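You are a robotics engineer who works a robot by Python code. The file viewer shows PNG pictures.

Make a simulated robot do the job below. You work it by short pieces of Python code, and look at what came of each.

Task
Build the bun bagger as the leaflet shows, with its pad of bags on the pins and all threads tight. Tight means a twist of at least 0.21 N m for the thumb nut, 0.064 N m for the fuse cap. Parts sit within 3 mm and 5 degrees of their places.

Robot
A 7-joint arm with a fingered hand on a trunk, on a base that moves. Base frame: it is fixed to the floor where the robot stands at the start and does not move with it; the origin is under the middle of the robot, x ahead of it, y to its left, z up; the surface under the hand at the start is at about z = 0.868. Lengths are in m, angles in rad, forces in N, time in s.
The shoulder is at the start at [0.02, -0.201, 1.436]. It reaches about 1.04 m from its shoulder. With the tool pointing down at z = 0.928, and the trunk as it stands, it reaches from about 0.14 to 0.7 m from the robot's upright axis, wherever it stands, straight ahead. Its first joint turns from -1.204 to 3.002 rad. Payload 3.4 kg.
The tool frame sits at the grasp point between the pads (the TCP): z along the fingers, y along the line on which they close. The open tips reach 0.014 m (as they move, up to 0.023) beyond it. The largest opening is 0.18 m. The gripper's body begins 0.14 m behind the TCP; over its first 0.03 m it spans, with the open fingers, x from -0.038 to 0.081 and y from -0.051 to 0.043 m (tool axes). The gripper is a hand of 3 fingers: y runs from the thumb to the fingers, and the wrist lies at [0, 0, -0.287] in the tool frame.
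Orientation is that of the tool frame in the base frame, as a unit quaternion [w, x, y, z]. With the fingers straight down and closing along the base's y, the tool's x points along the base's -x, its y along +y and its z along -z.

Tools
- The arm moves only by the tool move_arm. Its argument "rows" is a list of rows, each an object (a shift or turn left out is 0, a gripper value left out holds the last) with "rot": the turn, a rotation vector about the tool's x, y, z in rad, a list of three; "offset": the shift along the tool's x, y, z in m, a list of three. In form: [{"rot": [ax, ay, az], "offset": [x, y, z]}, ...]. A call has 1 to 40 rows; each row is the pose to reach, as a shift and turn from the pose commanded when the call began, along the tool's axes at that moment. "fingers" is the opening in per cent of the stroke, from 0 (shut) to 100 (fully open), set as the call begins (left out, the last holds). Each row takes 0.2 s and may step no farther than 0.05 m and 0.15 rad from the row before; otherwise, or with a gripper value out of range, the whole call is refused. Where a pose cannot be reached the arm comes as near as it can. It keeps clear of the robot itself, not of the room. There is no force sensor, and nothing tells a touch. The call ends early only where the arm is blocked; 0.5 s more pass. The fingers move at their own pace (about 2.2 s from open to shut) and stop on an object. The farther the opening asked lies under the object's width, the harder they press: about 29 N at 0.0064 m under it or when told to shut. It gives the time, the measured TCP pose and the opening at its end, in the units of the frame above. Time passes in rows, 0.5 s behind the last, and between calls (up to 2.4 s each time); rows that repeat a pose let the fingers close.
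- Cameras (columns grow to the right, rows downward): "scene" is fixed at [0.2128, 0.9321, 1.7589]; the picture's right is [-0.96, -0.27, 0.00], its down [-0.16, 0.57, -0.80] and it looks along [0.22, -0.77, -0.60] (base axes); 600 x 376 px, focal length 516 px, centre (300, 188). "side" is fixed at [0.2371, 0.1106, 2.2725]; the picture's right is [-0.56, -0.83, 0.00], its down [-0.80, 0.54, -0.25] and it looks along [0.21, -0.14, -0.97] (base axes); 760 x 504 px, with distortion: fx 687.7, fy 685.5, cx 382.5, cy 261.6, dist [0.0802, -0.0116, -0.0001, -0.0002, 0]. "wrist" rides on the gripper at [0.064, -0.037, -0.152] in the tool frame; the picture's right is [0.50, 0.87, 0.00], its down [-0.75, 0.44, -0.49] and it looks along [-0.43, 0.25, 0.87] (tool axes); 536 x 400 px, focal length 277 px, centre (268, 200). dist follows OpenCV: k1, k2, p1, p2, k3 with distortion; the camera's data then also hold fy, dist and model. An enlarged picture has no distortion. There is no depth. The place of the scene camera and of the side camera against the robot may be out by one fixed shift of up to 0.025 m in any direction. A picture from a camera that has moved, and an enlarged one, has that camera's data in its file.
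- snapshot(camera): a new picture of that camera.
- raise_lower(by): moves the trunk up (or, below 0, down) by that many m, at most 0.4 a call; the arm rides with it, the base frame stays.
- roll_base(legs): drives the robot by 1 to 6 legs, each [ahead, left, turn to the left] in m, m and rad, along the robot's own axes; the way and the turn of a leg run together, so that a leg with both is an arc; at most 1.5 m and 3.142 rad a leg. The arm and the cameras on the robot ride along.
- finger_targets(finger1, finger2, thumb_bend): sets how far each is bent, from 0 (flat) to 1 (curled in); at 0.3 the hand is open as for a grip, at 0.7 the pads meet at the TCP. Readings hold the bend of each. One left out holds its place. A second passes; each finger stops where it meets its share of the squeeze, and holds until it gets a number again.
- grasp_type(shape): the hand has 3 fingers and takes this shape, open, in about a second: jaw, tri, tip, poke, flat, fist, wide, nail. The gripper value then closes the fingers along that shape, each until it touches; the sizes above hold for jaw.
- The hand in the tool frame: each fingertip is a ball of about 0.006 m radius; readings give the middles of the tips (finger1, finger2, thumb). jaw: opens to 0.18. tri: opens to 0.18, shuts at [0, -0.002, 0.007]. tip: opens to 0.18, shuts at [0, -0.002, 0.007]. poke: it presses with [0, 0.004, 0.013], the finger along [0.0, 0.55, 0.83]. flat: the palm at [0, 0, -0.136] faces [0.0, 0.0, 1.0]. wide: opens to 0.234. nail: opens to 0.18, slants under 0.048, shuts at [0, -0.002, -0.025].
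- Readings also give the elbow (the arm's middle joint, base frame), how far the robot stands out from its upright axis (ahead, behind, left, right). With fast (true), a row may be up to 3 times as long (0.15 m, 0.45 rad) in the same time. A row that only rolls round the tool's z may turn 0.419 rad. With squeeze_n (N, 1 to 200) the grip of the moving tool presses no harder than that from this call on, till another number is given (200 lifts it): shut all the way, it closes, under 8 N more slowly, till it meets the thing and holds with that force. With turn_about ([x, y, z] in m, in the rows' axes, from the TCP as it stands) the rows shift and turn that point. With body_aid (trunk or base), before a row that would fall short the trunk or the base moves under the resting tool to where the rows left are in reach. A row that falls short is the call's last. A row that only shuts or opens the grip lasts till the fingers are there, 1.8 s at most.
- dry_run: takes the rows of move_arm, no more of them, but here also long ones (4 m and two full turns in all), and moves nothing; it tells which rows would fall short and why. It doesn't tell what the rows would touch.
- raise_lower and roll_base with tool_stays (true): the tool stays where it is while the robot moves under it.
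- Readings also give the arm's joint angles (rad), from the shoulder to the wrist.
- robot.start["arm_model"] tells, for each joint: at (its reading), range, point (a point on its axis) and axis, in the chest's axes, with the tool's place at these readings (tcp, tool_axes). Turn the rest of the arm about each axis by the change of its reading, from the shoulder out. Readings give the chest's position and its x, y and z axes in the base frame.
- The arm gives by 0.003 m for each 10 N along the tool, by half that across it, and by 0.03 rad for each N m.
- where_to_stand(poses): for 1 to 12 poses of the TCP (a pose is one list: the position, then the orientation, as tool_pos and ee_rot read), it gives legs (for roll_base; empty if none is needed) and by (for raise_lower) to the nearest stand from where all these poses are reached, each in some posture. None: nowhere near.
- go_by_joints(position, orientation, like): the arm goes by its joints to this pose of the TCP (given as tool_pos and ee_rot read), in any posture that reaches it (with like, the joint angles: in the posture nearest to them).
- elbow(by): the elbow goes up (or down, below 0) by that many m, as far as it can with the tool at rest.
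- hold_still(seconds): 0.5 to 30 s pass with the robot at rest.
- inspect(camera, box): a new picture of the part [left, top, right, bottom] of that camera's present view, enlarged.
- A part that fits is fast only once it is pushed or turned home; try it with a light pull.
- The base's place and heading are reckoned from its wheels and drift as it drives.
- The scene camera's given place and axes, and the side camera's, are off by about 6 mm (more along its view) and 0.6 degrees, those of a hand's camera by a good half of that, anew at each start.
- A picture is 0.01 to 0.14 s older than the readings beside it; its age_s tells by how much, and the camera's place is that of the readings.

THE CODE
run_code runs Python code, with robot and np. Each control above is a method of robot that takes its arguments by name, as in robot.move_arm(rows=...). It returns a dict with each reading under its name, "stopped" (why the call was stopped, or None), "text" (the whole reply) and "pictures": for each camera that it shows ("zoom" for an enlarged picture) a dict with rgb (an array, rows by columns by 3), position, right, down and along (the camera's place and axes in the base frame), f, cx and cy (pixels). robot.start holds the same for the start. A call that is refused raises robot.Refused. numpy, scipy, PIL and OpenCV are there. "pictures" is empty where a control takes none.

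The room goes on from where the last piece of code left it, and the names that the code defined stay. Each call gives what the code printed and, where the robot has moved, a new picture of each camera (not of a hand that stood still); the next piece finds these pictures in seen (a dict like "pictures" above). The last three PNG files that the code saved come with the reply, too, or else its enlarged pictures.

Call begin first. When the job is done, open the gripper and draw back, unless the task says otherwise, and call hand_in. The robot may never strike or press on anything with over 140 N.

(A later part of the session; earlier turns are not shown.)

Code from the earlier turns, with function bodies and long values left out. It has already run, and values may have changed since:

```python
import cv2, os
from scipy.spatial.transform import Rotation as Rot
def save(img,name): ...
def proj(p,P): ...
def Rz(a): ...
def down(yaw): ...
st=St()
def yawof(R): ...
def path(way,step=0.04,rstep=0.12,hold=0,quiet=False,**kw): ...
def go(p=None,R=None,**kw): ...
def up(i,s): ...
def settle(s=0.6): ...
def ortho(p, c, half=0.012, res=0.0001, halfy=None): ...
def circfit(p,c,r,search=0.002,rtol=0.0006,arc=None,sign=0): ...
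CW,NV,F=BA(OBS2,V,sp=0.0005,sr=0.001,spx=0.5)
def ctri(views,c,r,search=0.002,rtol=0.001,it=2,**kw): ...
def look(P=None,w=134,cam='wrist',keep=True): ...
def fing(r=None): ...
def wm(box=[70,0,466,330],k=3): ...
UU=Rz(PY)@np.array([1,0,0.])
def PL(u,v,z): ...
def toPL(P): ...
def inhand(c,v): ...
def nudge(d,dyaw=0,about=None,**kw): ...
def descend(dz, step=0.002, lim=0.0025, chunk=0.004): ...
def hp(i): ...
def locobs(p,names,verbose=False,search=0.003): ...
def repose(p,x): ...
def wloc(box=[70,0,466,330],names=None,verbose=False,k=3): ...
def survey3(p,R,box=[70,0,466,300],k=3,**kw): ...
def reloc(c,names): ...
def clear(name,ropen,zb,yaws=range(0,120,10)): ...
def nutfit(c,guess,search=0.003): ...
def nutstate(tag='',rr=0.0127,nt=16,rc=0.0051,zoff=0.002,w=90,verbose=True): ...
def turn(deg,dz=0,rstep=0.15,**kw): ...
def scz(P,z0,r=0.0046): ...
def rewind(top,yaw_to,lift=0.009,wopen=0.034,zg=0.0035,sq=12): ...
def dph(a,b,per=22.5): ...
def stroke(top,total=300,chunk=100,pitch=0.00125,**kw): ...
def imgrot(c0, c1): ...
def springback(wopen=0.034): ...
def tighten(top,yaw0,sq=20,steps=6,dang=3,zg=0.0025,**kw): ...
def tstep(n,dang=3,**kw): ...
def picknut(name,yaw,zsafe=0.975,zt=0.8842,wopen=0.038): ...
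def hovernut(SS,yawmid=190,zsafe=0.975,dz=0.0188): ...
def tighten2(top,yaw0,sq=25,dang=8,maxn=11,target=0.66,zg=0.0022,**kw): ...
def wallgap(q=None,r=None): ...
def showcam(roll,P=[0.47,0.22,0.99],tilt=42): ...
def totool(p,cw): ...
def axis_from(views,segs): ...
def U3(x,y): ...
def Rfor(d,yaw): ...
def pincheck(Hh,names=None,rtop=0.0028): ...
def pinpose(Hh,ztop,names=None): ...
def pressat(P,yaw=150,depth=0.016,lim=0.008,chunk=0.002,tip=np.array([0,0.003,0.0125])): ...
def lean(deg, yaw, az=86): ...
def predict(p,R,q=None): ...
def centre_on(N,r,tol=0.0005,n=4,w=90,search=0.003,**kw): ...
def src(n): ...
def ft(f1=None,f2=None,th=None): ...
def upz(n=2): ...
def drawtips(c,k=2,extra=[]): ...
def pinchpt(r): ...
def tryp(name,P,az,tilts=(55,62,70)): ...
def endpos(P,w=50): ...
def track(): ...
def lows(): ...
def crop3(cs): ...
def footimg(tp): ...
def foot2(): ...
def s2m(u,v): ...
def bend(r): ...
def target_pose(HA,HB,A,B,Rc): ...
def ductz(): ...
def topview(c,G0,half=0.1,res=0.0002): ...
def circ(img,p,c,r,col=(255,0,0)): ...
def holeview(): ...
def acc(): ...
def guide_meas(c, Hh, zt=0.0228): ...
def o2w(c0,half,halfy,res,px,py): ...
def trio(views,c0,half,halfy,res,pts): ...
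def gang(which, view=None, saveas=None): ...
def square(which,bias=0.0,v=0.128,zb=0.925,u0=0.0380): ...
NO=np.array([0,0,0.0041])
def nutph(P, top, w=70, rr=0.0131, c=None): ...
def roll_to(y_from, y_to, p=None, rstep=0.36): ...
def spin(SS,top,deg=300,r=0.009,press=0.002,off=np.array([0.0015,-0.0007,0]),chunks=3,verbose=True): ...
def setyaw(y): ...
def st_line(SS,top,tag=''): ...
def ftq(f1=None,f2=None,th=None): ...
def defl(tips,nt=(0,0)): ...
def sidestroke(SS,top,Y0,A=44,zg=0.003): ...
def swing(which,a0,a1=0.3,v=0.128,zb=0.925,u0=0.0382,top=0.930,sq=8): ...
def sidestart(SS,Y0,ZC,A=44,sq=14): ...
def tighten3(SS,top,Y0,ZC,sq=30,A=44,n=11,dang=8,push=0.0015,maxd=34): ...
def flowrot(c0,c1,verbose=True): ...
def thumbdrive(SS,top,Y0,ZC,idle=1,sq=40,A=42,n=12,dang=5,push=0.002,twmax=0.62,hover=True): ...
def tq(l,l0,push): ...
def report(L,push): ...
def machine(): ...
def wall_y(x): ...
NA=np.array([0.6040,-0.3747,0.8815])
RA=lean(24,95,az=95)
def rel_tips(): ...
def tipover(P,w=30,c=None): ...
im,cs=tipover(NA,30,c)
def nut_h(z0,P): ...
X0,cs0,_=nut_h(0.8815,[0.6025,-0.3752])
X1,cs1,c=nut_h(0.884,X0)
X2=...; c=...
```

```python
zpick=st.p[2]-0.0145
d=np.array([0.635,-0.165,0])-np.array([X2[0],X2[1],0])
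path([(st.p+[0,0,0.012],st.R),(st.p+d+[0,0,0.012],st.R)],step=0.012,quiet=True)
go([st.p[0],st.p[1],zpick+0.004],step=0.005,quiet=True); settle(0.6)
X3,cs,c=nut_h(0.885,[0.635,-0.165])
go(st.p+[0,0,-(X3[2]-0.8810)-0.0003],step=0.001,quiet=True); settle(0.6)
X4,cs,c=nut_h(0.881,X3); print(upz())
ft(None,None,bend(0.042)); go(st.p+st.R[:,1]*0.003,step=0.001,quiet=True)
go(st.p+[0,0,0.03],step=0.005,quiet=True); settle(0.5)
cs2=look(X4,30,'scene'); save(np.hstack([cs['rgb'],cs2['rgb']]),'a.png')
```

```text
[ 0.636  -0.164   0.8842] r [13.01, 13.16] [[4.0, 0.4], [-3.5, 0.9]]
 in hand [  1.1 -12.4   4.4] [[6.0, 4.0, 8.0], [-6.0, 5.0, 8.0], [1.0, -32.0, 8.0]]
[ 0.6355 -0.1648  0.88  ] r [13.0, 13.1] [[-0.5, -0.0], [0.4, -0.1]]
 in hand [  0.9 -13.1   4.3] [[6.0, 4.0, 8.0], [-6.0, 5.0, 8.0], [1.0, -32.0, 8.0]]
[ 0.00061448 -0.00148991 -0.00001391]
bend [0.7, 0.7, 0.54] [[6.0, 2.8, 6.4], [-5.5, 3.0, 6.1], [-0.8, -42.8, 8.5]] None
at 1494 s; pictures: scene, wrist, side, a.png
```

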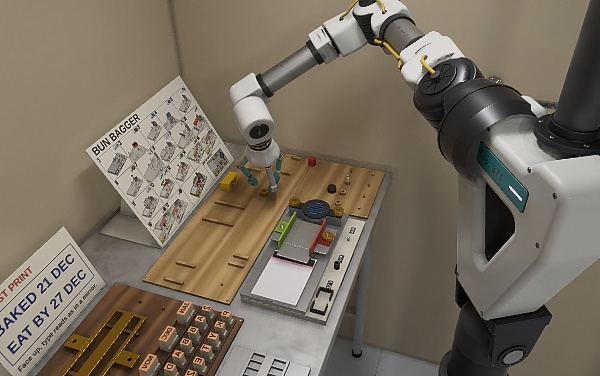

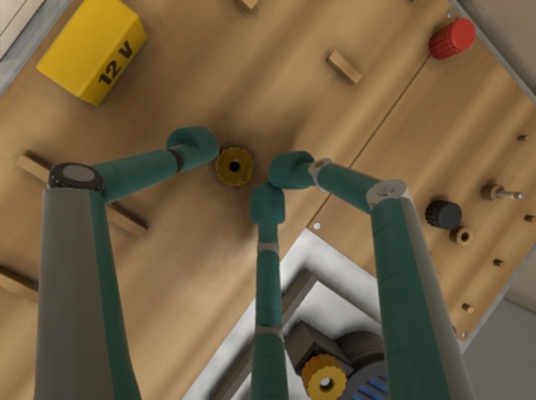

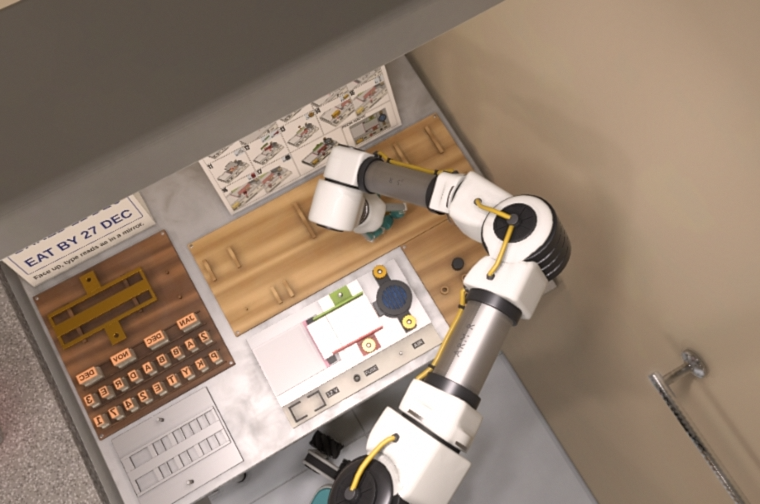

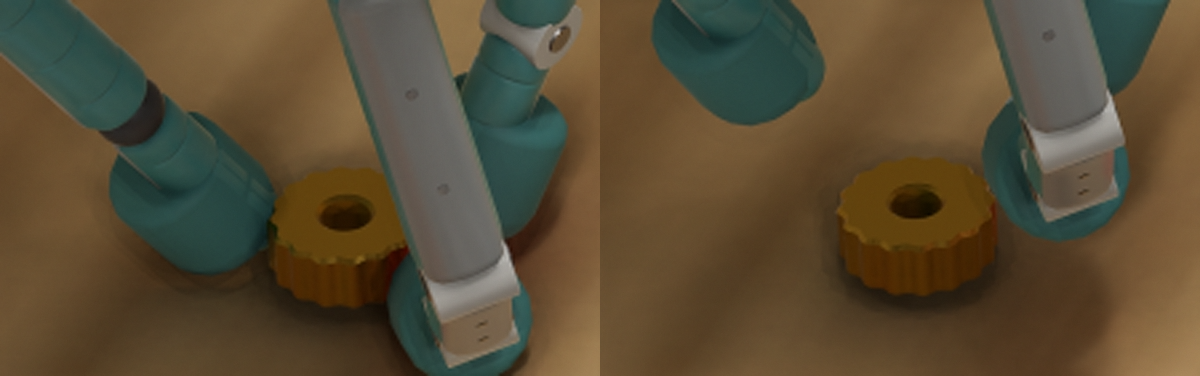

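```python
c=look(X4,90); X5,_=ctri([c,cs2],X4,0.0131,0.004,0.0005); F['nutE']=np.array([X5[0],X5[1],0.8810])
go(st.p+[0,0,0.02],down(90),quiet=True); robot.grasp_type(shape='jaw')
s=picknut('nutE',88,zsafe=0.94,zt=0.8847)
SS=F['s1']
go([st.p[0],st.p[1],0.975],step=0.02,quiet=True)
go([SS[0]-0.001,SS[1]+0.0006,0.975],down(85.8),step=0.03,quiet=True)
go([st.p[0],st.p[1],SS[2]+0.0205],step=0.008); settle(1)
c=wloc(names=['FUSE','AIR','air','V12','s2'],box=[0,0,536,400],verbose=True)
sc=look(SS+[0,0,0.015],w=40,cam='scene')
n_=circfit(c,inhand(c,NO),0.0131,0.002,0.0004)[0]; print((SS-n_)*1000); s=nutstate(zoff=0.004)
save(sc['rgb'],'b.png'); save(s['c']['rgb'],'a.png')
```

```text
[ 0.64   -0.1631  0.8806] r [13.11, 13.62] [[-4.0, -0.5], [2.7, -0.5]]
t 1498.8 p [ 0.6385 -0.1646  0.9063] yaw 88.1 z [ 0.003 -0.003 -1.   ] w 0.0448 err [-1.5 -1.5  1.3] rerr [-0.16 -0.16  0.06] q [ 0.87  1.73 -1.5   1.37 -1.32  0.97  0.07] elb [ 0.34 -0.2   1.39] 
  nut [ 0.64   -0.1631  0.881 ] r 5.09 s 3.66 [ 0.6401 -0.1631  0.881 ] r 12.96 s 1.57
  nut [ 0.6411 -0.1638  0.881 ] r 5.07 s 3.27 [ 0.6411 -0.1639  0.881 ] r 12.93 s 1.48
[-0.00047973 -0.00069021 -0.00394499]
w 0.0242 bend [0.65, 0.65, 0.65] tips [[0.0149, 0.0085, 0.0074], [-0.0146, 0.0102, 0.0062], [0.0002, -0.017, 0.0072]]
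held yaw 88 q7 0.08 cmdz 0.9147 up 1.7 nut z in hand 3.5 r 12.69 -> top 0.9129 phase -2.4 (16.9) twist [-0.24 -0.09  0.11] xy [-0.4 -0.3] w 0.0247
t 1511.1 p [0.5296 0.0152 0.9502] yaw 85.5 z [-0.    -0.006 -1.   ] w 0.0245 err [-0.9  1.1  0.4] rerr [-0.32  0.01 -0.26] q [ 0.87  1.81 -1.37  2.03 -1.66  1.07  0.8 ] elb [ 0.31 -0.21  1.42] 
   FUSE [0. 0.] s 0.00 bad
   AIR [-0.44 -0.29] s 0.22 bad
   air [-0.31 -0.23] s 1.74 
   V12 [-0.15 -0.31] s 0.98 
   s2 [1.92 0.99] s 0.91 bad
loc [ 0.22  0.23 -0.  ] [ 0.02 -0.    0.01] ['air', 'V12'] | true tool - cmd [ 0.51 -0.18  1.59] [-0.22 -0.11 -0.15]
[  1.45682606  -0.18899869 -17.9923876 ]
 yaw 86 q7 0.80 cmdz 0.9498 up 1.6 nut z in hand 3.9 r 12.92 -> top 0.9476 phase -2.5 (10.5) twist [-0.24 -0.1  -0.16] xy [ 0.3 -0.4] w 0.0245
at 1512 s; pictures: scene, wrist, side, b.png, a.png
```

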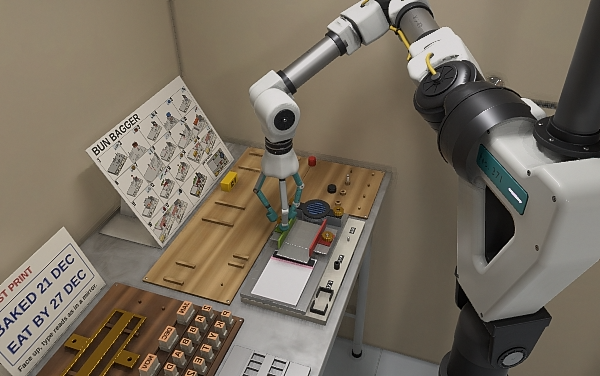

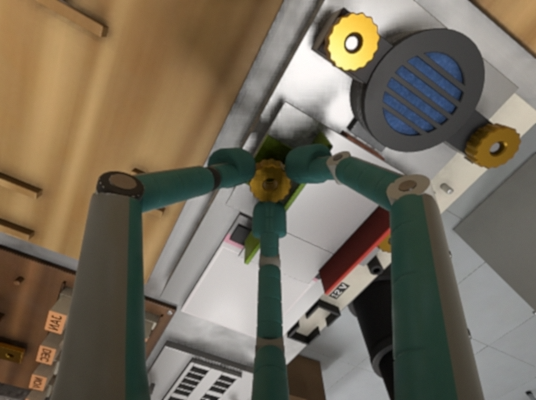

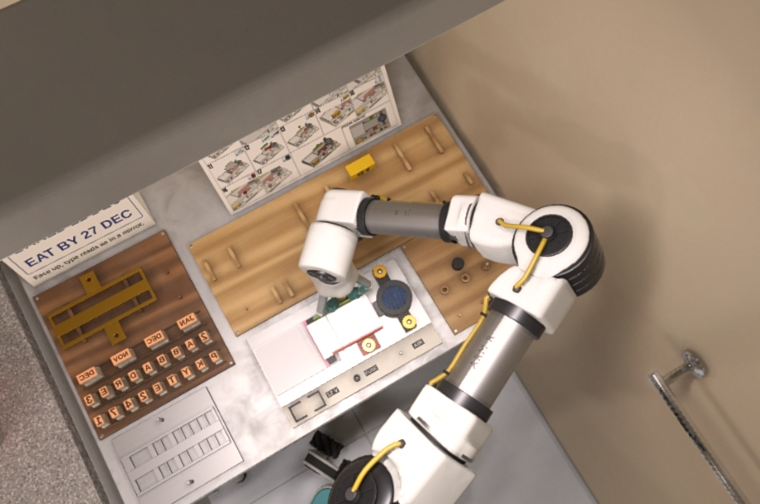

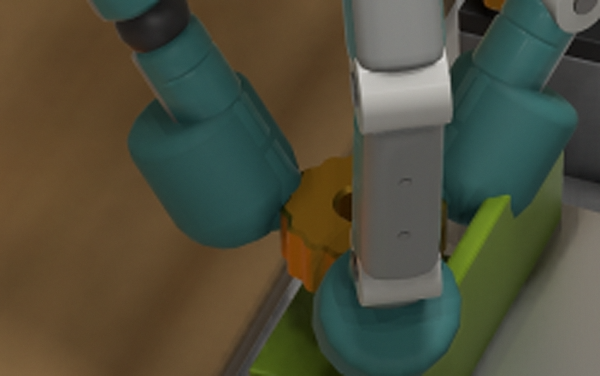

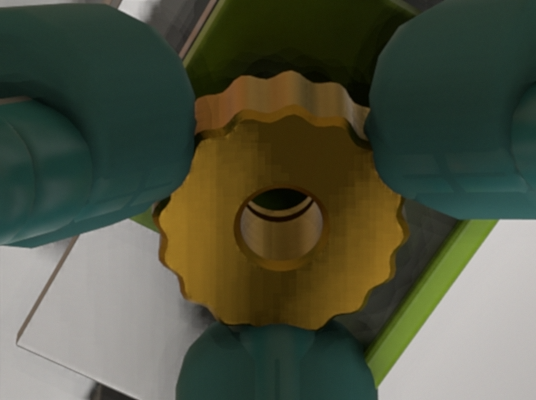

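```python
u=proj(sc,np.array([SS[0],SS[1],0.944]))[0]; k=sc['f']/np.linalg.norm(SS-sc['position'])/1000; print(u,'px/mm',k,'nut is right of the stud by %.2f mm'%((364-u[0])/k))
nudge([0.0012,-0.0001,0],quiet=True); settle(0.6)
c=wloc(names=['air','V12'],box=[0,0,536,400]); n_=circfit(c,inhand(c,NO),0.0131,0.002,0.0004)[0]; print((SS-n_)*1000)
descend(0.0105,step=0.001,chunk=0.0015,lim=0.0026)
s=nutstate(zoff=0.004); save(s['c']['rgb'],'a.png'); gang('g')
```

```text
[356.43114377 210.0140009 ] px/mm 5.920804099882558 nut is right of the stud by 1.28 mm
loc [ 0.23 -0.55  0.57] [0.01 0.   0.01] ['air', 'V12'] | true tool - cmd [ 0.57 -0.24  1.35] [-0.18 -0.04 -0.17]
[ -0.08957248  -0.14226104 -17.74930046]
  z cmd 0.9483 held up 1.9 mm, xy err [ 0.4 -1.5] rot [-0.2   0.05 -0.1 ] w 0.0249
  z cmd 0.9468 held up 1.1 mm, xy err [-0.2 -1.1] rot [-0.26 -0.03 -0.24] w 0.0248
  z cmd 0.9453 held up 0.9 mm, xy err [ 0.2 -0.8] rot [-0.2  -0.05 -0.2 ] w 0.0248
  z cmd 0.9438 held up 1.7 mm, xy err [ 2.1 -1.2] rot [-0.21 -0.14 -0.32] w 0.0235
  z cmd 0.9423 held up 0.7 mm, xy err [ 0.7 -1. ] rot [-0.27 -0.1  -0.28] w 0.0236
  z cmd 0.9408 held up 1.1 mm, xy err [ 0.7 -0.8] rot [-0.17 -0.04 -0.19] w 0.0236
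  z cmd 0.9393 held up 0.4 mm, xy err [ 0.6 -2.4] rot [-0.19 -0.04 -0.18] w 0.0236
 yaw 86 q7 0.80 cmdz 0.9393 up 0.4 nut z in hand 4.1 r 12.95 -> top 0.9356 phase -2.3 (7.7) twist [-0.19 -0.04 -0.18] xy [ 0.6 -2.4] w 0.0236
guide g angle 0.14  wall centre u 37.9 n 53 v range [ 71. 155.]
at 1519 s; pictures: scene, wrist, side, a.png
```

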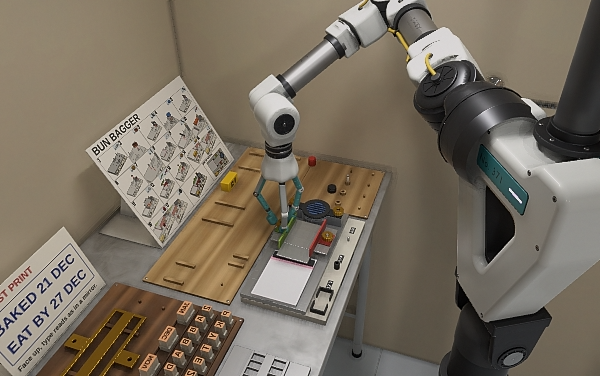

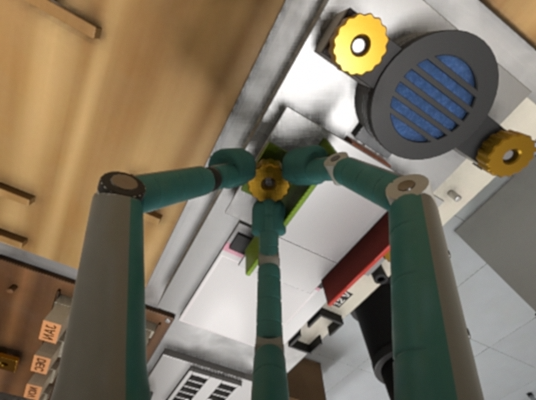

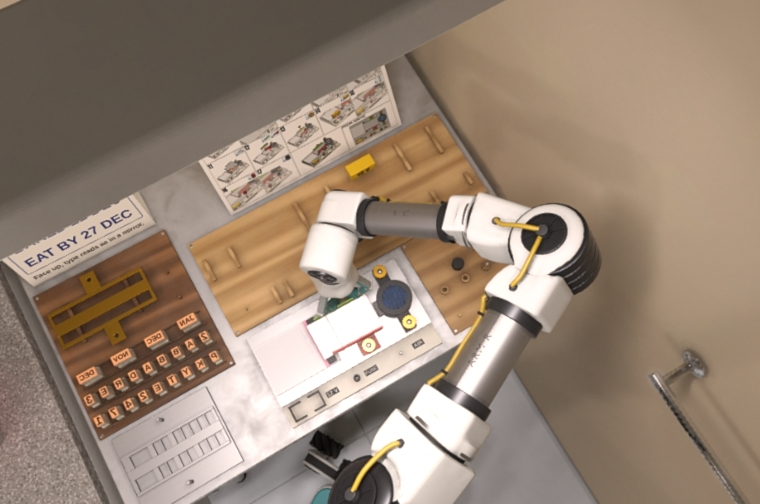

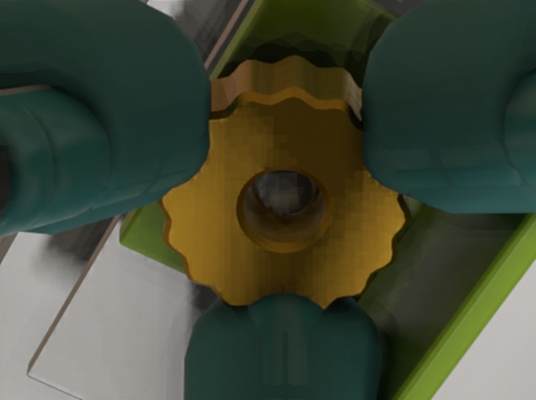

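```python
for i in range(2):
    nudge([0,0,-0.0013],step=0.001,quiet=True); settle(0.5); s=nutstate(zoff=0.004)
nudge([0,0,0.0008],quiet=True)
ft(None,None,bend(0.025)); ft(bend(0.0198),bend(0.0198),None)
nudge([0,0,0.018],step=0.003,quiet=True); go(st.p+[0,0,0.02],quiet=True); settle(0.6)
zt,cs=scz(SS,0.934); gang('g'); save(cs['rgb'],'b.png'); print(st.r['joint angles'])
```

```text
yaw 86 q7 0.80 cmdz 0.9380 up 0.0 nut z in hand 4.6 r 12.99 -> top 0.9335 phase -3.7 (9.5) twist [-0.31 -0.02 -0.17] xy [-0.  -0.1] w 0.0237
 yaw 86 q7 0.80 cmdz 0.9367 up 1.0 nut z in hand 4.2 r 12.99 -> top 0.9336 phase -3.5 (8.8) twist [-0.32 -0.05 -0.19] xy [ 0.1 -0.1] w 0.0237
bend [0.66, 0.66, 0.6] [[14.4, 7.1, 6.7], [-13.7, 8.0, 5.2], [0.5, -25.4, 5.8]] None
bend [0.64, 0.64, 0.61] [[16.5, 8.8, 6.9], [-17.2, 9.0, 6.6], [-0.7, -24.2, 6.2]] None
   scene top z 0.9324 lat 4.8 r 4.10 s 0.49
guide g angle 0.29  wall centre u 37.9 n 68 v range [ 52. 154.]
[0.902, 1.848, -1.337, 2.046, -1.616, 1.124, 0.777]
at 1526 s; pictures: scene, wrist, side, b.png
```

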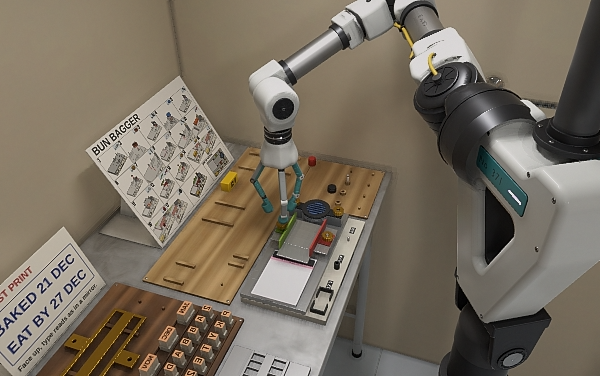

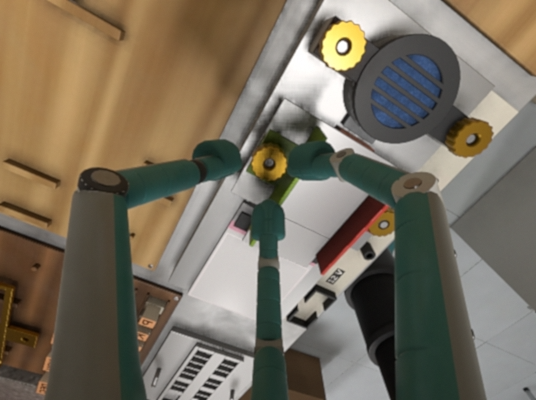

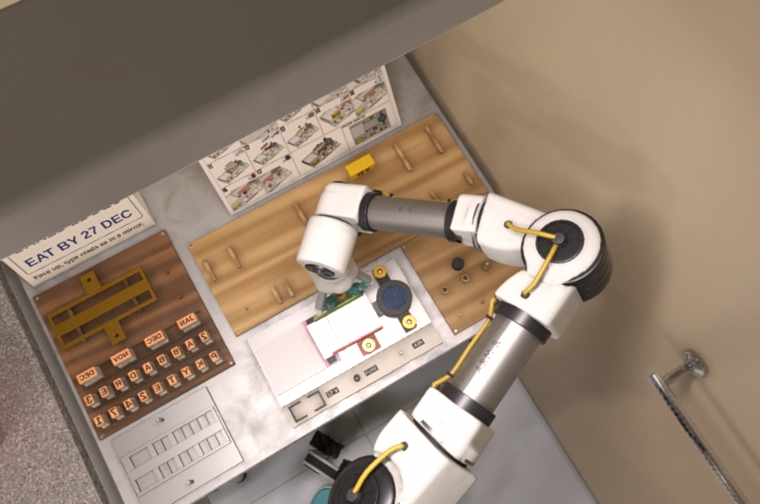

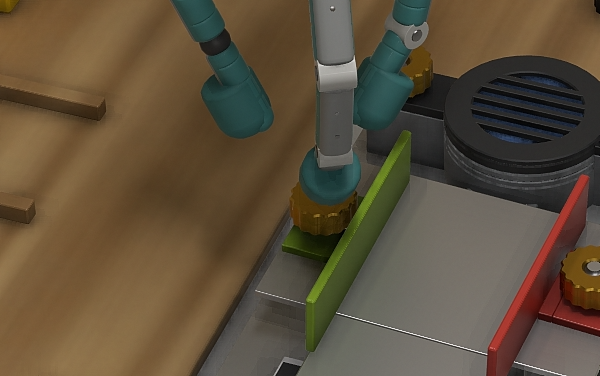

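```python
go([SS[0]-0.001,SS[1]+0.0007,0.965],quiet=True,squeeze_n=30); ftq(bend(0.009),bend(0.009),bend(0.009))
ims=spin(SS,0.9342,press=0.0008,off=np.array([0.0007,-0.0007,0]))
go(st.p+[0,0,0.02],quiet=True); roll_to(0,60); settle(0.5)
zt,cs=scz(SS,0.933); gang('g'); save(cs['rgb'],'b.png'); save(np.hstack(ims),'a.png')
```

```text
yaw 281 q7 -2.62 [ 2.7 -0.3  3.8] tw -0.44 [[9.0, 7.0, 6.0], [-10.0, 6.0, 7.0], [0.0, -11.0, 7.0]] None
  yaw 181 q7 -0.87 [ 1.8 -1.7  4.6] tw -0.05 [[11.0, 2.0, 7.0], [-13.0, 0.0, 6.0], [0.0, -6.0, 5.0]] None
  yaw 81 q7 0.87 [2.  0.9 3.8] tw 0.12 [[14.0, 5.0, 9.0], [-11.0, 3.0, 7.0], [-0.0, -11.0, 7.0]] None
  yaw 341 q7 2.61 [ 0.3 -1.5  2. ] tw 0.07 [[9.0, 5.0, 6.0], [-6.0, 5.0, 6.0], [0.0, -10.0, 6.0]] None
   scene top z 0.9332 lat 0.2 r 4.24 s 1.98
guide g angle -12.39  wall centre u 38.1 n 80 v range [ 52. 157.]
at 1545 s; pictures: scene, wrist, side, b.png, a.png
```

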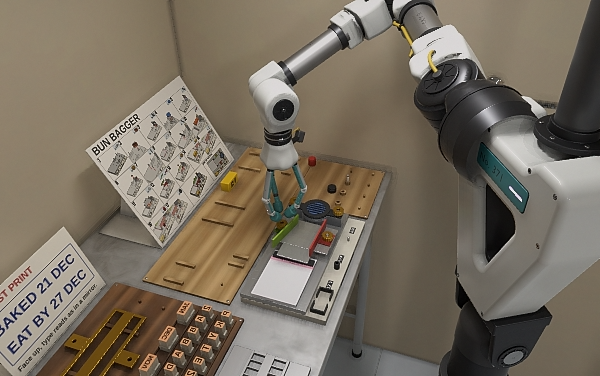

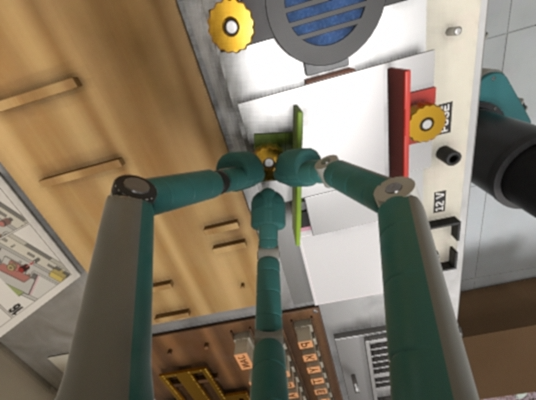

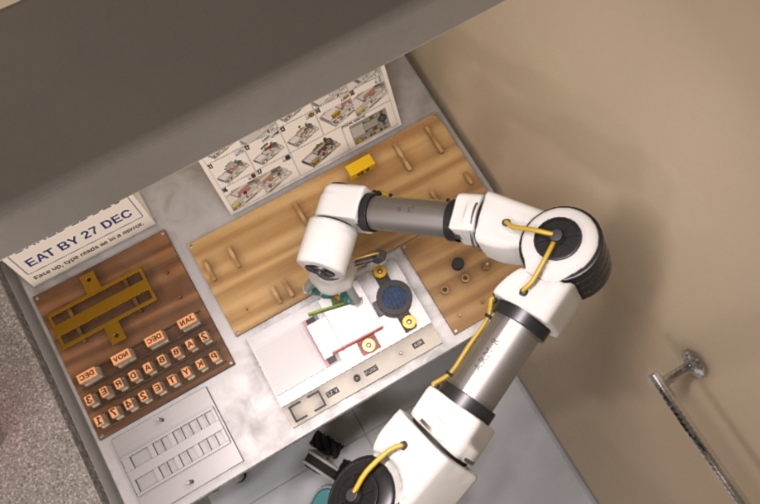

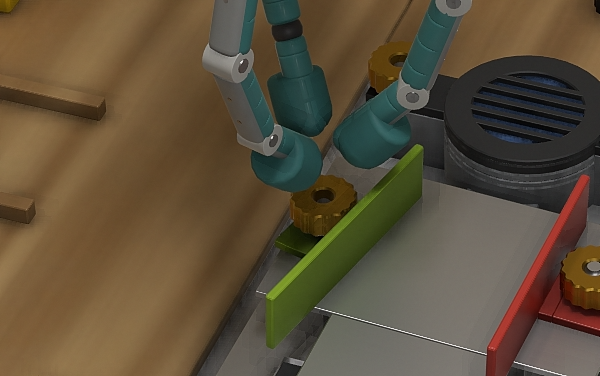

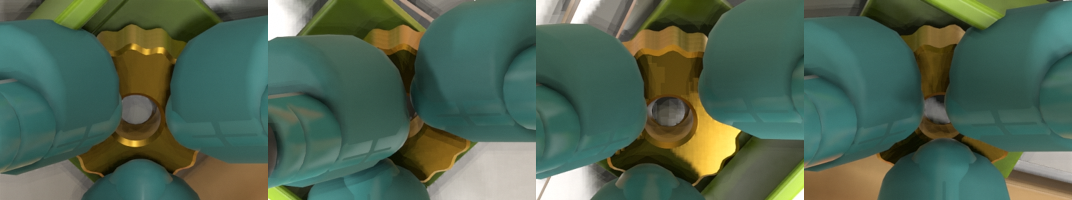

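```python
swing('g',-12.4,0.8,top=0.933,u0=0.0388)
go(st.p+[0,-0.04,0.005],quiet=True); settle(0.5); gang('g')
OF2=np.array([0.0008,-0.0008,0]); Y1=145.4
def sidestroke2(SS,top,Y0,ZC,A=43):
    setyaw(Y0+A); go([SS[0]-OF2[0],SS[1]-OF2[1],ZC],quiet=True)
    ftq(bend(0.010),None,bend(0.010))
    turn(2*A-22,-0.0002,rstep=0.2); a=nutph(SS,top,w=70)[0]
    turn(22,rstep=0.2); b,_,n1,c=nutph(SS,top,w=70); tips=np.array(st.r['fingertips'])*1000
    tw=np.degrees(Rot.from_matrix(c['tR']@st.R.T).as_rotvec()[2]); lag=(b-a-0.5+11.25)%22.5-11.25; nt=c['tR'].T@(n1-c['tp'])*1000
    print('top %.4f lag %.1f tw %.2f up %.1f'%(top,lag,tw,(c['tp'][2]-st.p[2])*1000),np.round(nt[:2],1),np.round(tips[[0,2],:2]).tolist(),st.r['stopped'] or '')
    ftq(bend(0.0245),None,bend(0.0245))
    return abs(lag)>4.5 or st.r['stopped']
def sidestart2(SS,Y0,ZC,A=43,sq=10):
    y0=yawof(st.R)%360; go([SS[0]-OF2[0],SS[1]-OF2[1],0.975],quiet=True,squeeze_n=sq); roll_to(y0,Y0+A)
    ftq(bend(0.0245),bend(0.052),bend(0.0245)); go([st.p[0],st.p[1],ZC],step=0.005,quiet=True)
top=0.9335
sidestart2(SS,Y1,top+0.0035)
for k in range(5):
    hit=sidestroke2(SS,top,Y1,max(top+0.0035,0.9345)); an=gang('g')
    if hit or an is None or abs(an)>3: break
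    top-=0.00027
zt,cs=scz(SS,top); save(cs['rgb'],'a.png')
```

```text
ph before 1.5
 a -6 ph 1.1 [2.4 0.5 1.6] [[23.0, 13.0, 7.0], [-22.0, 14.0, 8.0], [-0.0, -9.0, 8.0]]
 a 1 ph 1.3 [ 1.8 -1.  -0. ] [[23.0, 13.0, 7.0], [-22.0, 14.0, 8.0], [-0.0, -9.0, 8.0]]
 ph 1.3 [[21.0, 12.0, 7.0], [-20.0, 12.0, 7.0], [0.0, -5.0, 7.0]]
guide g angle -6.17  wall centre u 38.9 n 47 v range [ 52. 157.]
top 0.9335 lag 0.4 tw -0.04 up 1.0 [-0.8  2.7] [[16.0, 10.0], [0.0, -15.0]] 
guide g angle -6.09  wall centre u 38.8 n 62 v range [ 76. 158.]
   scene top z 0.9329 lat 0.2 r 4.29 s 2.10
at 1572 s; pictures: scene, wrist, side, a.png
```

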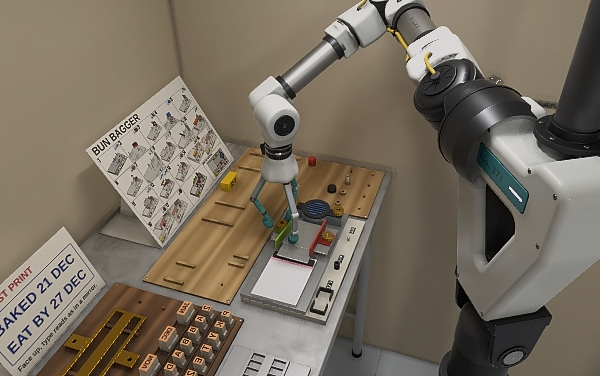

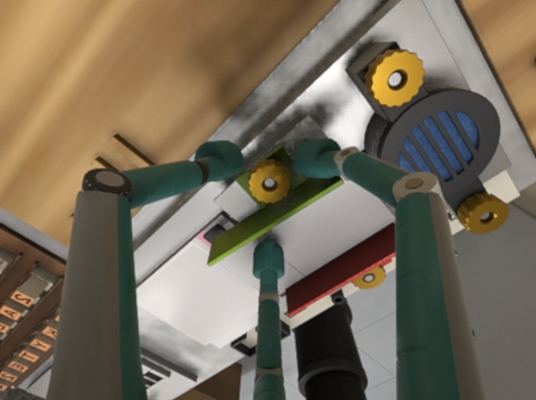

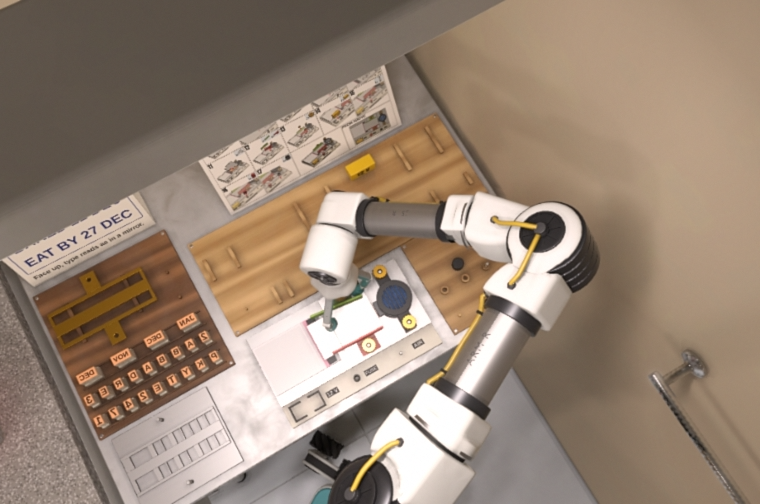

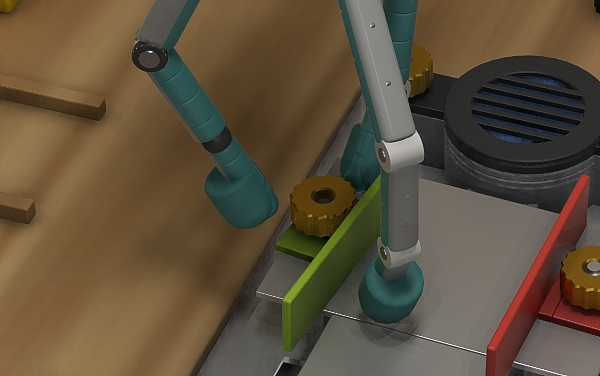

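```python
go(st.p+[0,0,0.035],step=0.008,quiet=True)
def swing2(which,a0,a1=0.3,v=0.128,zb=0.925,u0=0.0388,sq=8,thumb=0.708,dbg=False):
    s=1 if which=='g' else -1; S=F['s1' if s>0 else 's2']; ims=[]
    def pose(a):
        R=down((85.4 if s>0 else 265.4)+0.25+a); W=S+Rz(a)@(PL(s*u0,v,0.93)-PL(toPL(S)[0],toPL(S)[1],0.93)); W[2]=zb+0.007
        return W-R[:,1]*0.004-np.array([0.0010,-0.0005,0]),R
    def snap():
        if dbg: z=look(PL(s*u0,0.11,0.925),60,'scene'); ims.append(z['rgb']); gang(which)
    p,R=pose(a0); y0=yawof(st.R)%360; yaw=yawof(R)%360
    way=[(np.array([st.p[0],st.p[1],0.975]),st.R)]+[(np.array([st.p[0],st.p[1],0.975])*(1-t)+np.array([p[0],p[1],0.975])*t,down(y0+(yaw-y0)*t)) for t in (0.33,0.66,1)]
    path(way,quiet=True,rstep=0.14,fingers=25,squeeze_n=sq)
    ftq(bend(0.038),bend(0.038),bend(0.014))
    go(p,R,step=0.008,quiet=True); settle(0.5)
    ftq(bend(0.030),bend(0.030),None); ftq(bend(0.0265),bend(0.0265),0.690); snap()
    go(*pose(a1),step=0.0008,rstep=0.02,quiet=True); snap()
    ftq(bend(0.025),bend(0.025),0.700); ftq(None,None,thumb); snap(); print(np.round(np.array(st.r['fingertips'])*1000).tolist())
    ftq(None,None,bend(0.014)); snap(); ftq(bend(0.036),bend(0.036),None); snap()
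    go([st.p[0],st.p[1],0.975],step=0.012,quiet=True); settle(0.5); snap(); return ims
ims=swing2('g',-6.1,0.8,dbg=True)
save(np.vstack([np.hstack(ims[:3]),np.hstack(ims[3:])]),'a.png')
```

```text
guide g angle -6.44  wall centre u 39.0 n 71 v range [ 52. 157.]
guide g angle -6.81  wall centre u 39.2 n 55 v range [ 52. 157.]
guide g angle -5.56  wall centre u 38.7 n 54 v range [ 64. 157.]
[[24.0, 13.0, 7.0], [-23.0, 13.0, 7.0], [-0.0, -6.0, 7.0]]
guide g angle -5.21  wall centre u 38.8 n 53 v range [ 52. 158.]
guide g angle -5.23  wall centre u 38.8 n 51 v range [ 52. 158.]
guide g angle -5.39  wall centre u 38.6 n 36 v range [ 74. 158.]
at 1587 s; pictures: scene, wrist, side, a.png
```

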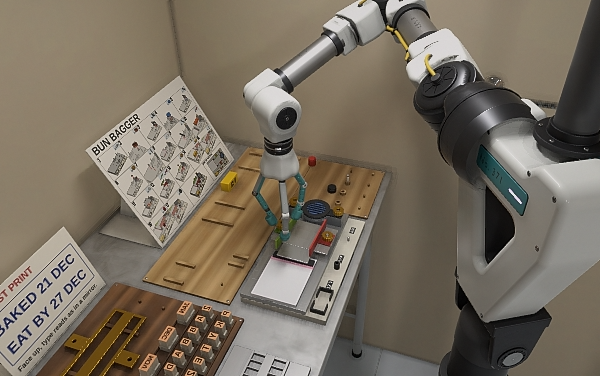

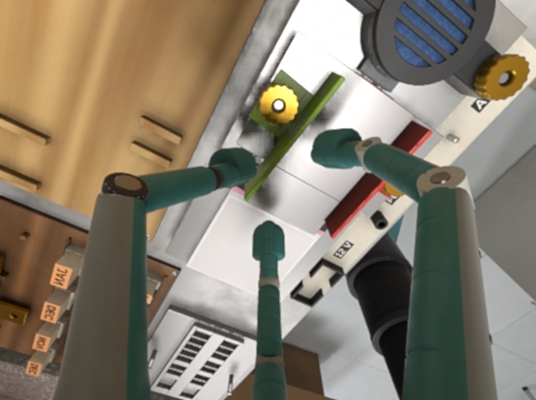

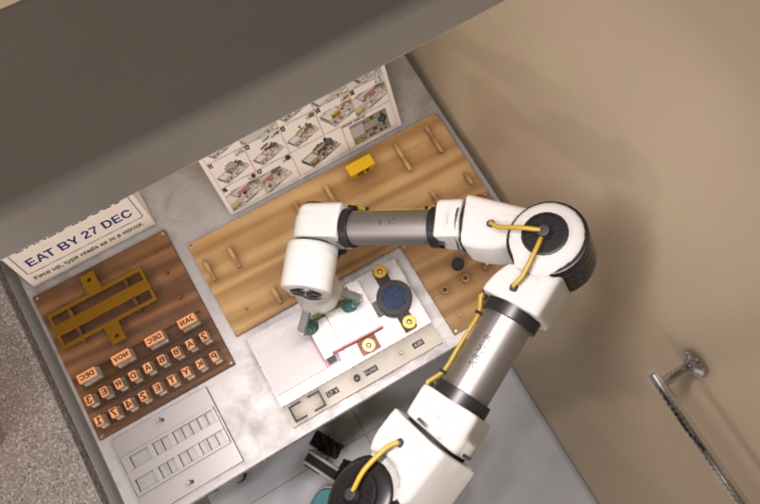

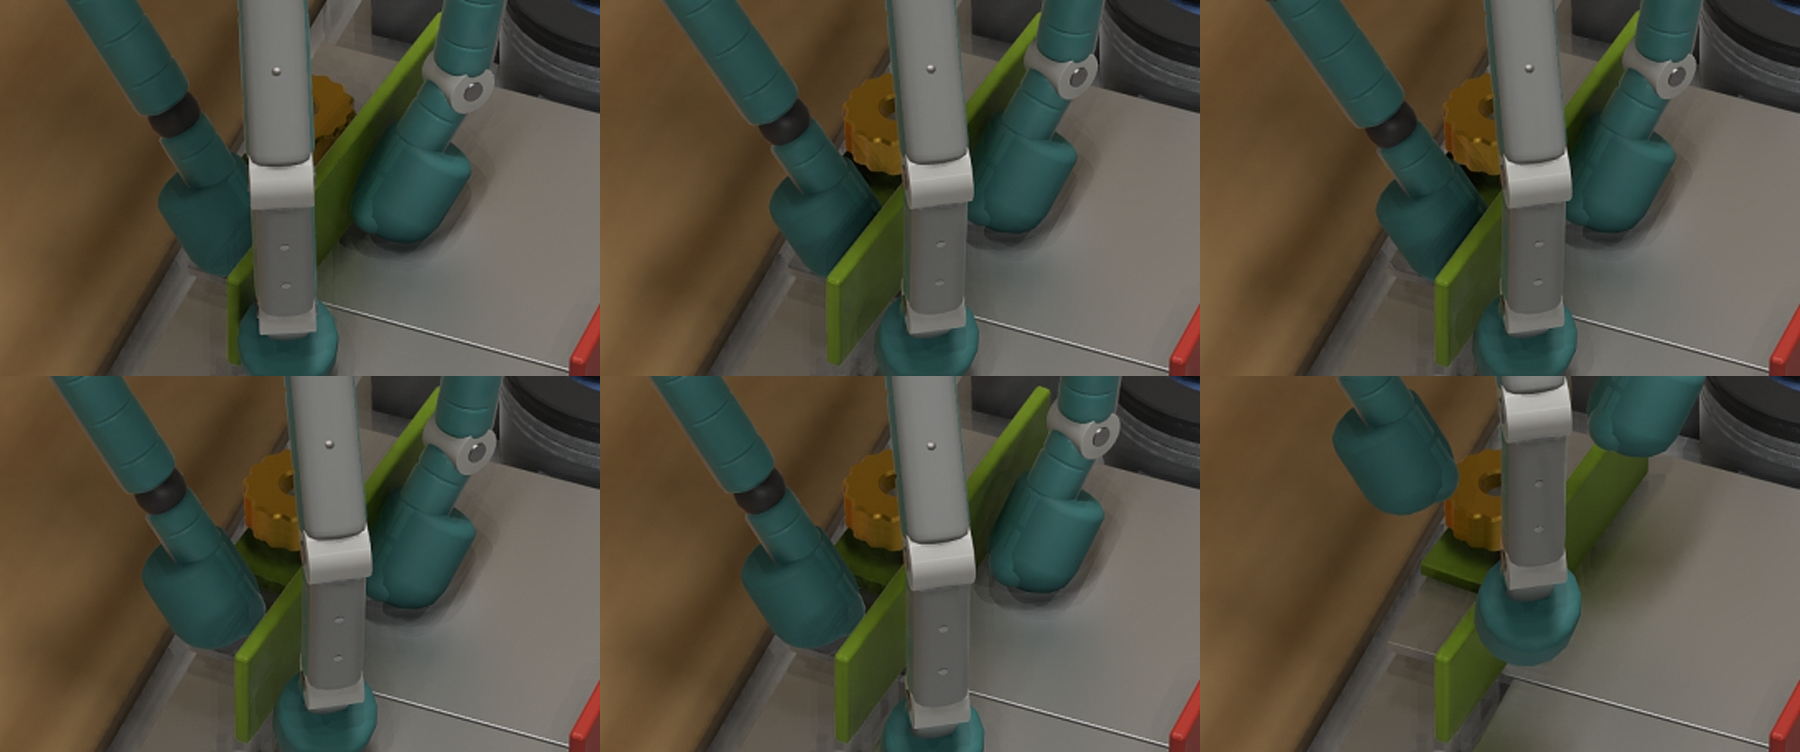

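```python
def pushguide(which,a0,a1=0.5,v=0.150,zb=0.922):
    # thumb pushes the long end of the wall toward -u (counter-clockwise)
    u0=0.0388 if which=='g' else -0.0388; R=down(85.4); uw=u0-np.tan(np.radians(a0))*(v-0.0898)
    p=PL(uw+0.00175+0.005+0.005,v,zb+0.007)+R[:,1]*0.010-np.array([0.001,-0.0005,0])
    go([st.p[0],st.p[1],0.975],quiet=True,squeeze_n=8); go([p[0],p[1],0.975],quiet=True); setyaw(85.4)
    ftq(bend(0.045),bend(0.045),bend(0.010)); go(p,step=0.008,quiet=True); go(st.p-UU*0.003,step=0.001,quiet=True)
    for i in range(10):
        an=gang(which)
        if an is None or an>a1-0.45: break
        go(st.p-UU*min(0.002,max(0.0005,0.8*(v-0.0898)*np.radians(a1-an))),step=0.0007,quiet=True)
    go(st.p+UU*0.004,step=0.002,quiet=True); go([st.p[0],st.p[1],0.975],step=0.012,quiet=True); return gang(which)
pushguide('g',-5.3)
top=0.9332
sidestart2(SS,Y1,top+0.0035)
for k in range(4):
    hit=sidestroke2(SS,top,Y1,max(top+0.0035,0.9345)); an=gang('g')
    if hit or an is None or abs(an)>3: break
    top-=0.00027
zt,cs=scz(SS,top); save(cs['rgb'],'a.png')
```

```text
guide g angle -5.10  wall centre u 38.7 n 70 v range [ 52. 158.]
guide g angle -5.11  wall centre u 38.7 n 68 v range [ 52. 158.]
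guide g angle -4.65  wall centre u 38.5 n 66 v range [ 52. 158.]
guide g angle -2.76  wall centre u 38.2 n 61 v range [ 52. 158.]
guide g angle -1.34  wall centre u 37.9 n 56 v range [ 52. 158.]
guide g angle 0.46  wall centre u 37.7 n 52 v range [ 52. 157.]
guide g angle 0.54  wall centre u 37.7 n 53 v range [ 52. 156.]
top 0.9332 lag 1.1 tw 0.02 up 0.7 [-1.2  2.7] [[16.0, 9.0], [-0.0, -15.0]] 
guide g angle -13.31  wall centre u 38.0 n 55 v range [ 81. 152.]
   scene top z 0.9326 lat 0.3 r 4.26 s 1.99
at 1612 s; pictures: scene, wrist, side, a.png
```

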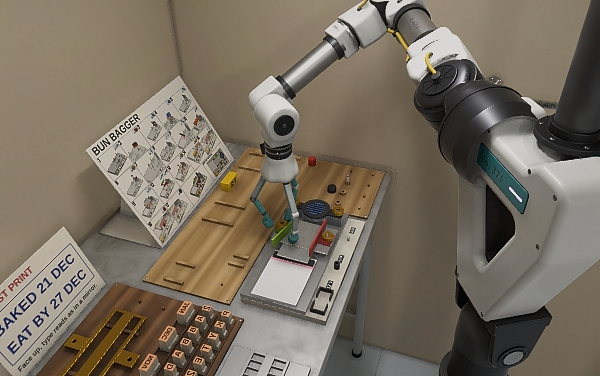

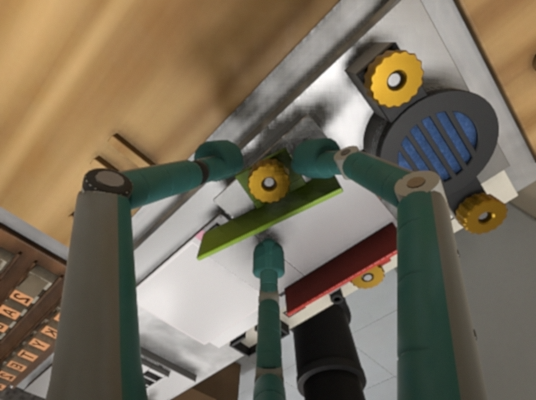

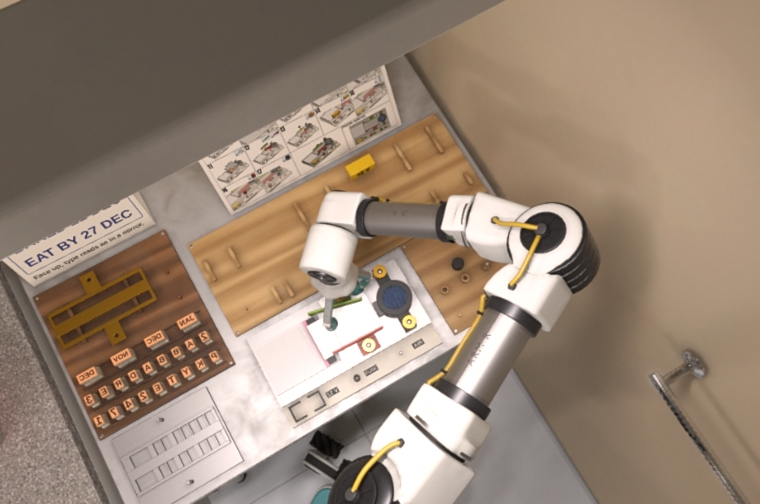

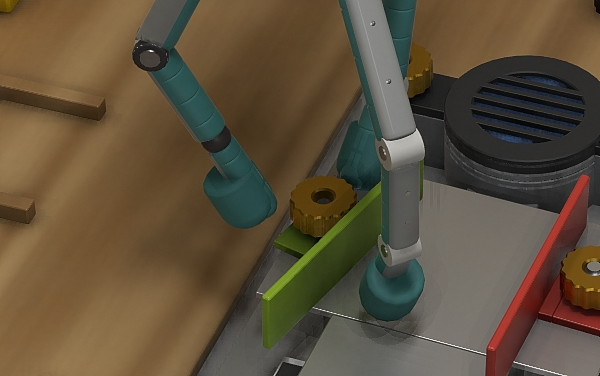

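```python
go(st.p+[0,0,0.035],step=0.008,quiet=True)
pushguide('g',-13.3,a1=-1.0)
Y1=151.4; A1=35
top=0.9328
sidestart2(SS,Y1,top+0.0035,A=A1)
for k in range(5):
    hit=sidestroke2(SS,top,Y1,max(top+0.0035,0.9345),A=A1); an=gang('g')
    if hit or an is None or abs(an)>4: break
    top-=0.00023
zt,cs=scz(SS,top); save(cs['rgb'],'a.png')
```

```text
guide g angle -13.25  wall centre u 37.8 n 51 v range [ 71. 153.]
guide g angle -13.18  wall centre u 37.8 n 56 v range [ 69. 153.]
guide g angle -12.98  wall centre u 37.8 n 62 v range [ 64. 153.]
guide g angle -11.53  wall centre u 37.8 n 66 v range [ 64. 158.]
guide g angle -9.49  wall centre u 37.7 n 68 v range [ 54. 156.]
guide g angle -7.42  wall centre u 37.8 n 67 v range [ 52. 156.]
guide g angle -5.39  wall centre u 37.9 n 65 v range [ 52. 155.]
guide g angle -3.81  wall centre u 37.8 n 64 v range [ 52. 156.]
guide g angle -1.63  wall centre u 37.8 n 58 v range [ 52. 158.]
guide g angle -1.61  wall centre u 37.8 n 58 v range [ 52. 158.]
guide g angle -0.91  wall centre u 37.7 n 54 v range [ 59. 157.]
top 0.9328 lag -0.4 tw -0.07 up 1.5 [-0.7  2.5] [[16.0, 9.0], [0.0, -15.0]] 
guide g angle -28.43  wall centre u 37.0 n 51 v range [ 67. 118.]
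   scene top z 0.9324 lat 0.3 r 4.30 s 1.92
at 1644 s; pictures: scene, wrist, side, a.png
```

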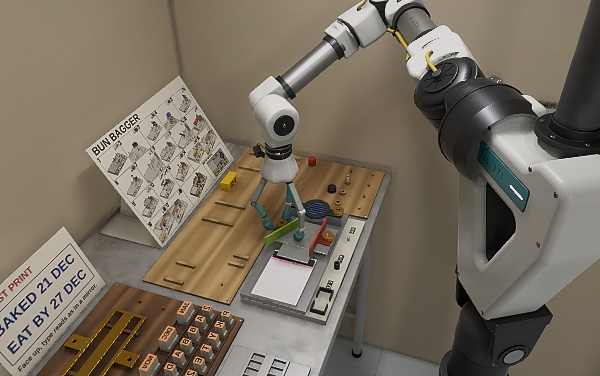

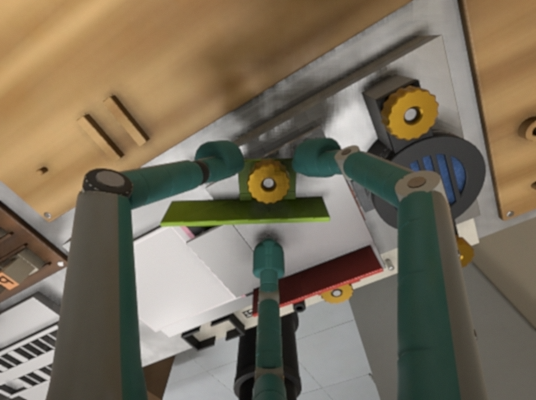

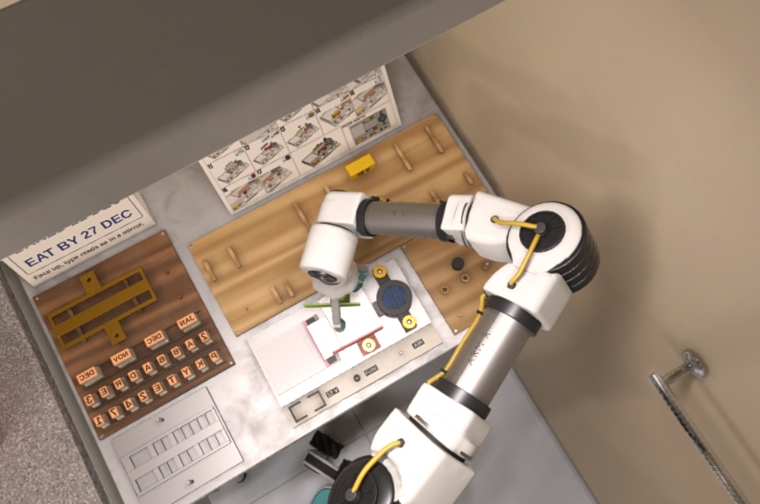

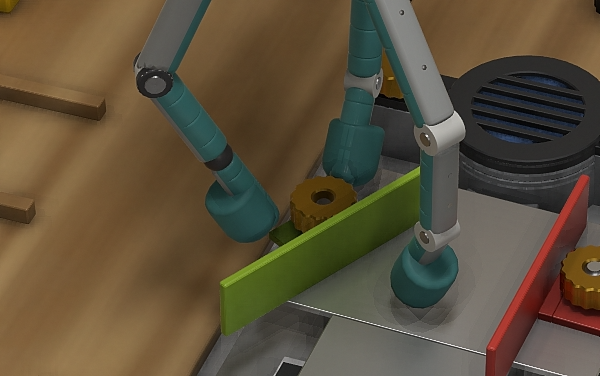

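```python
go(st.p+[0,0,0.035],step=0.008,quiet=True); go(st.p+[0.02,-0.03,0.01],quiet=True,fingers=60); setyaw(100); settle(0.6)
c=wloc(names=['FUSE','AIR','air','V12','s2'],box=[0,0,536,400])
cs=look(SS+[-0.005,0.01,-0.005],60,'scene'); cz=repose(look(SS+[-0.005,0.01,-0.005],170),c['x'])
c0=np.array([0.525,0.025,0.915])
save(np.hstack([ortho(v,c0,0.05,0.00015,0.06) for v in (cz,cs)]),'a.png'); save(up(look(SS+[0,0.005,-0.01],30,'scene')['rgb'],2),'b.png')
```

```text
loc [ 0.18 -0.46  0.23] [-0.01  0.    0.01] ['air', 's2'] | true tool - cmd [ 1.43 -1.01  0.05] [-0.38 -0.2  -0.05]
at 1648 s; pictures: scene, wrist, side, a.png, b.png
```

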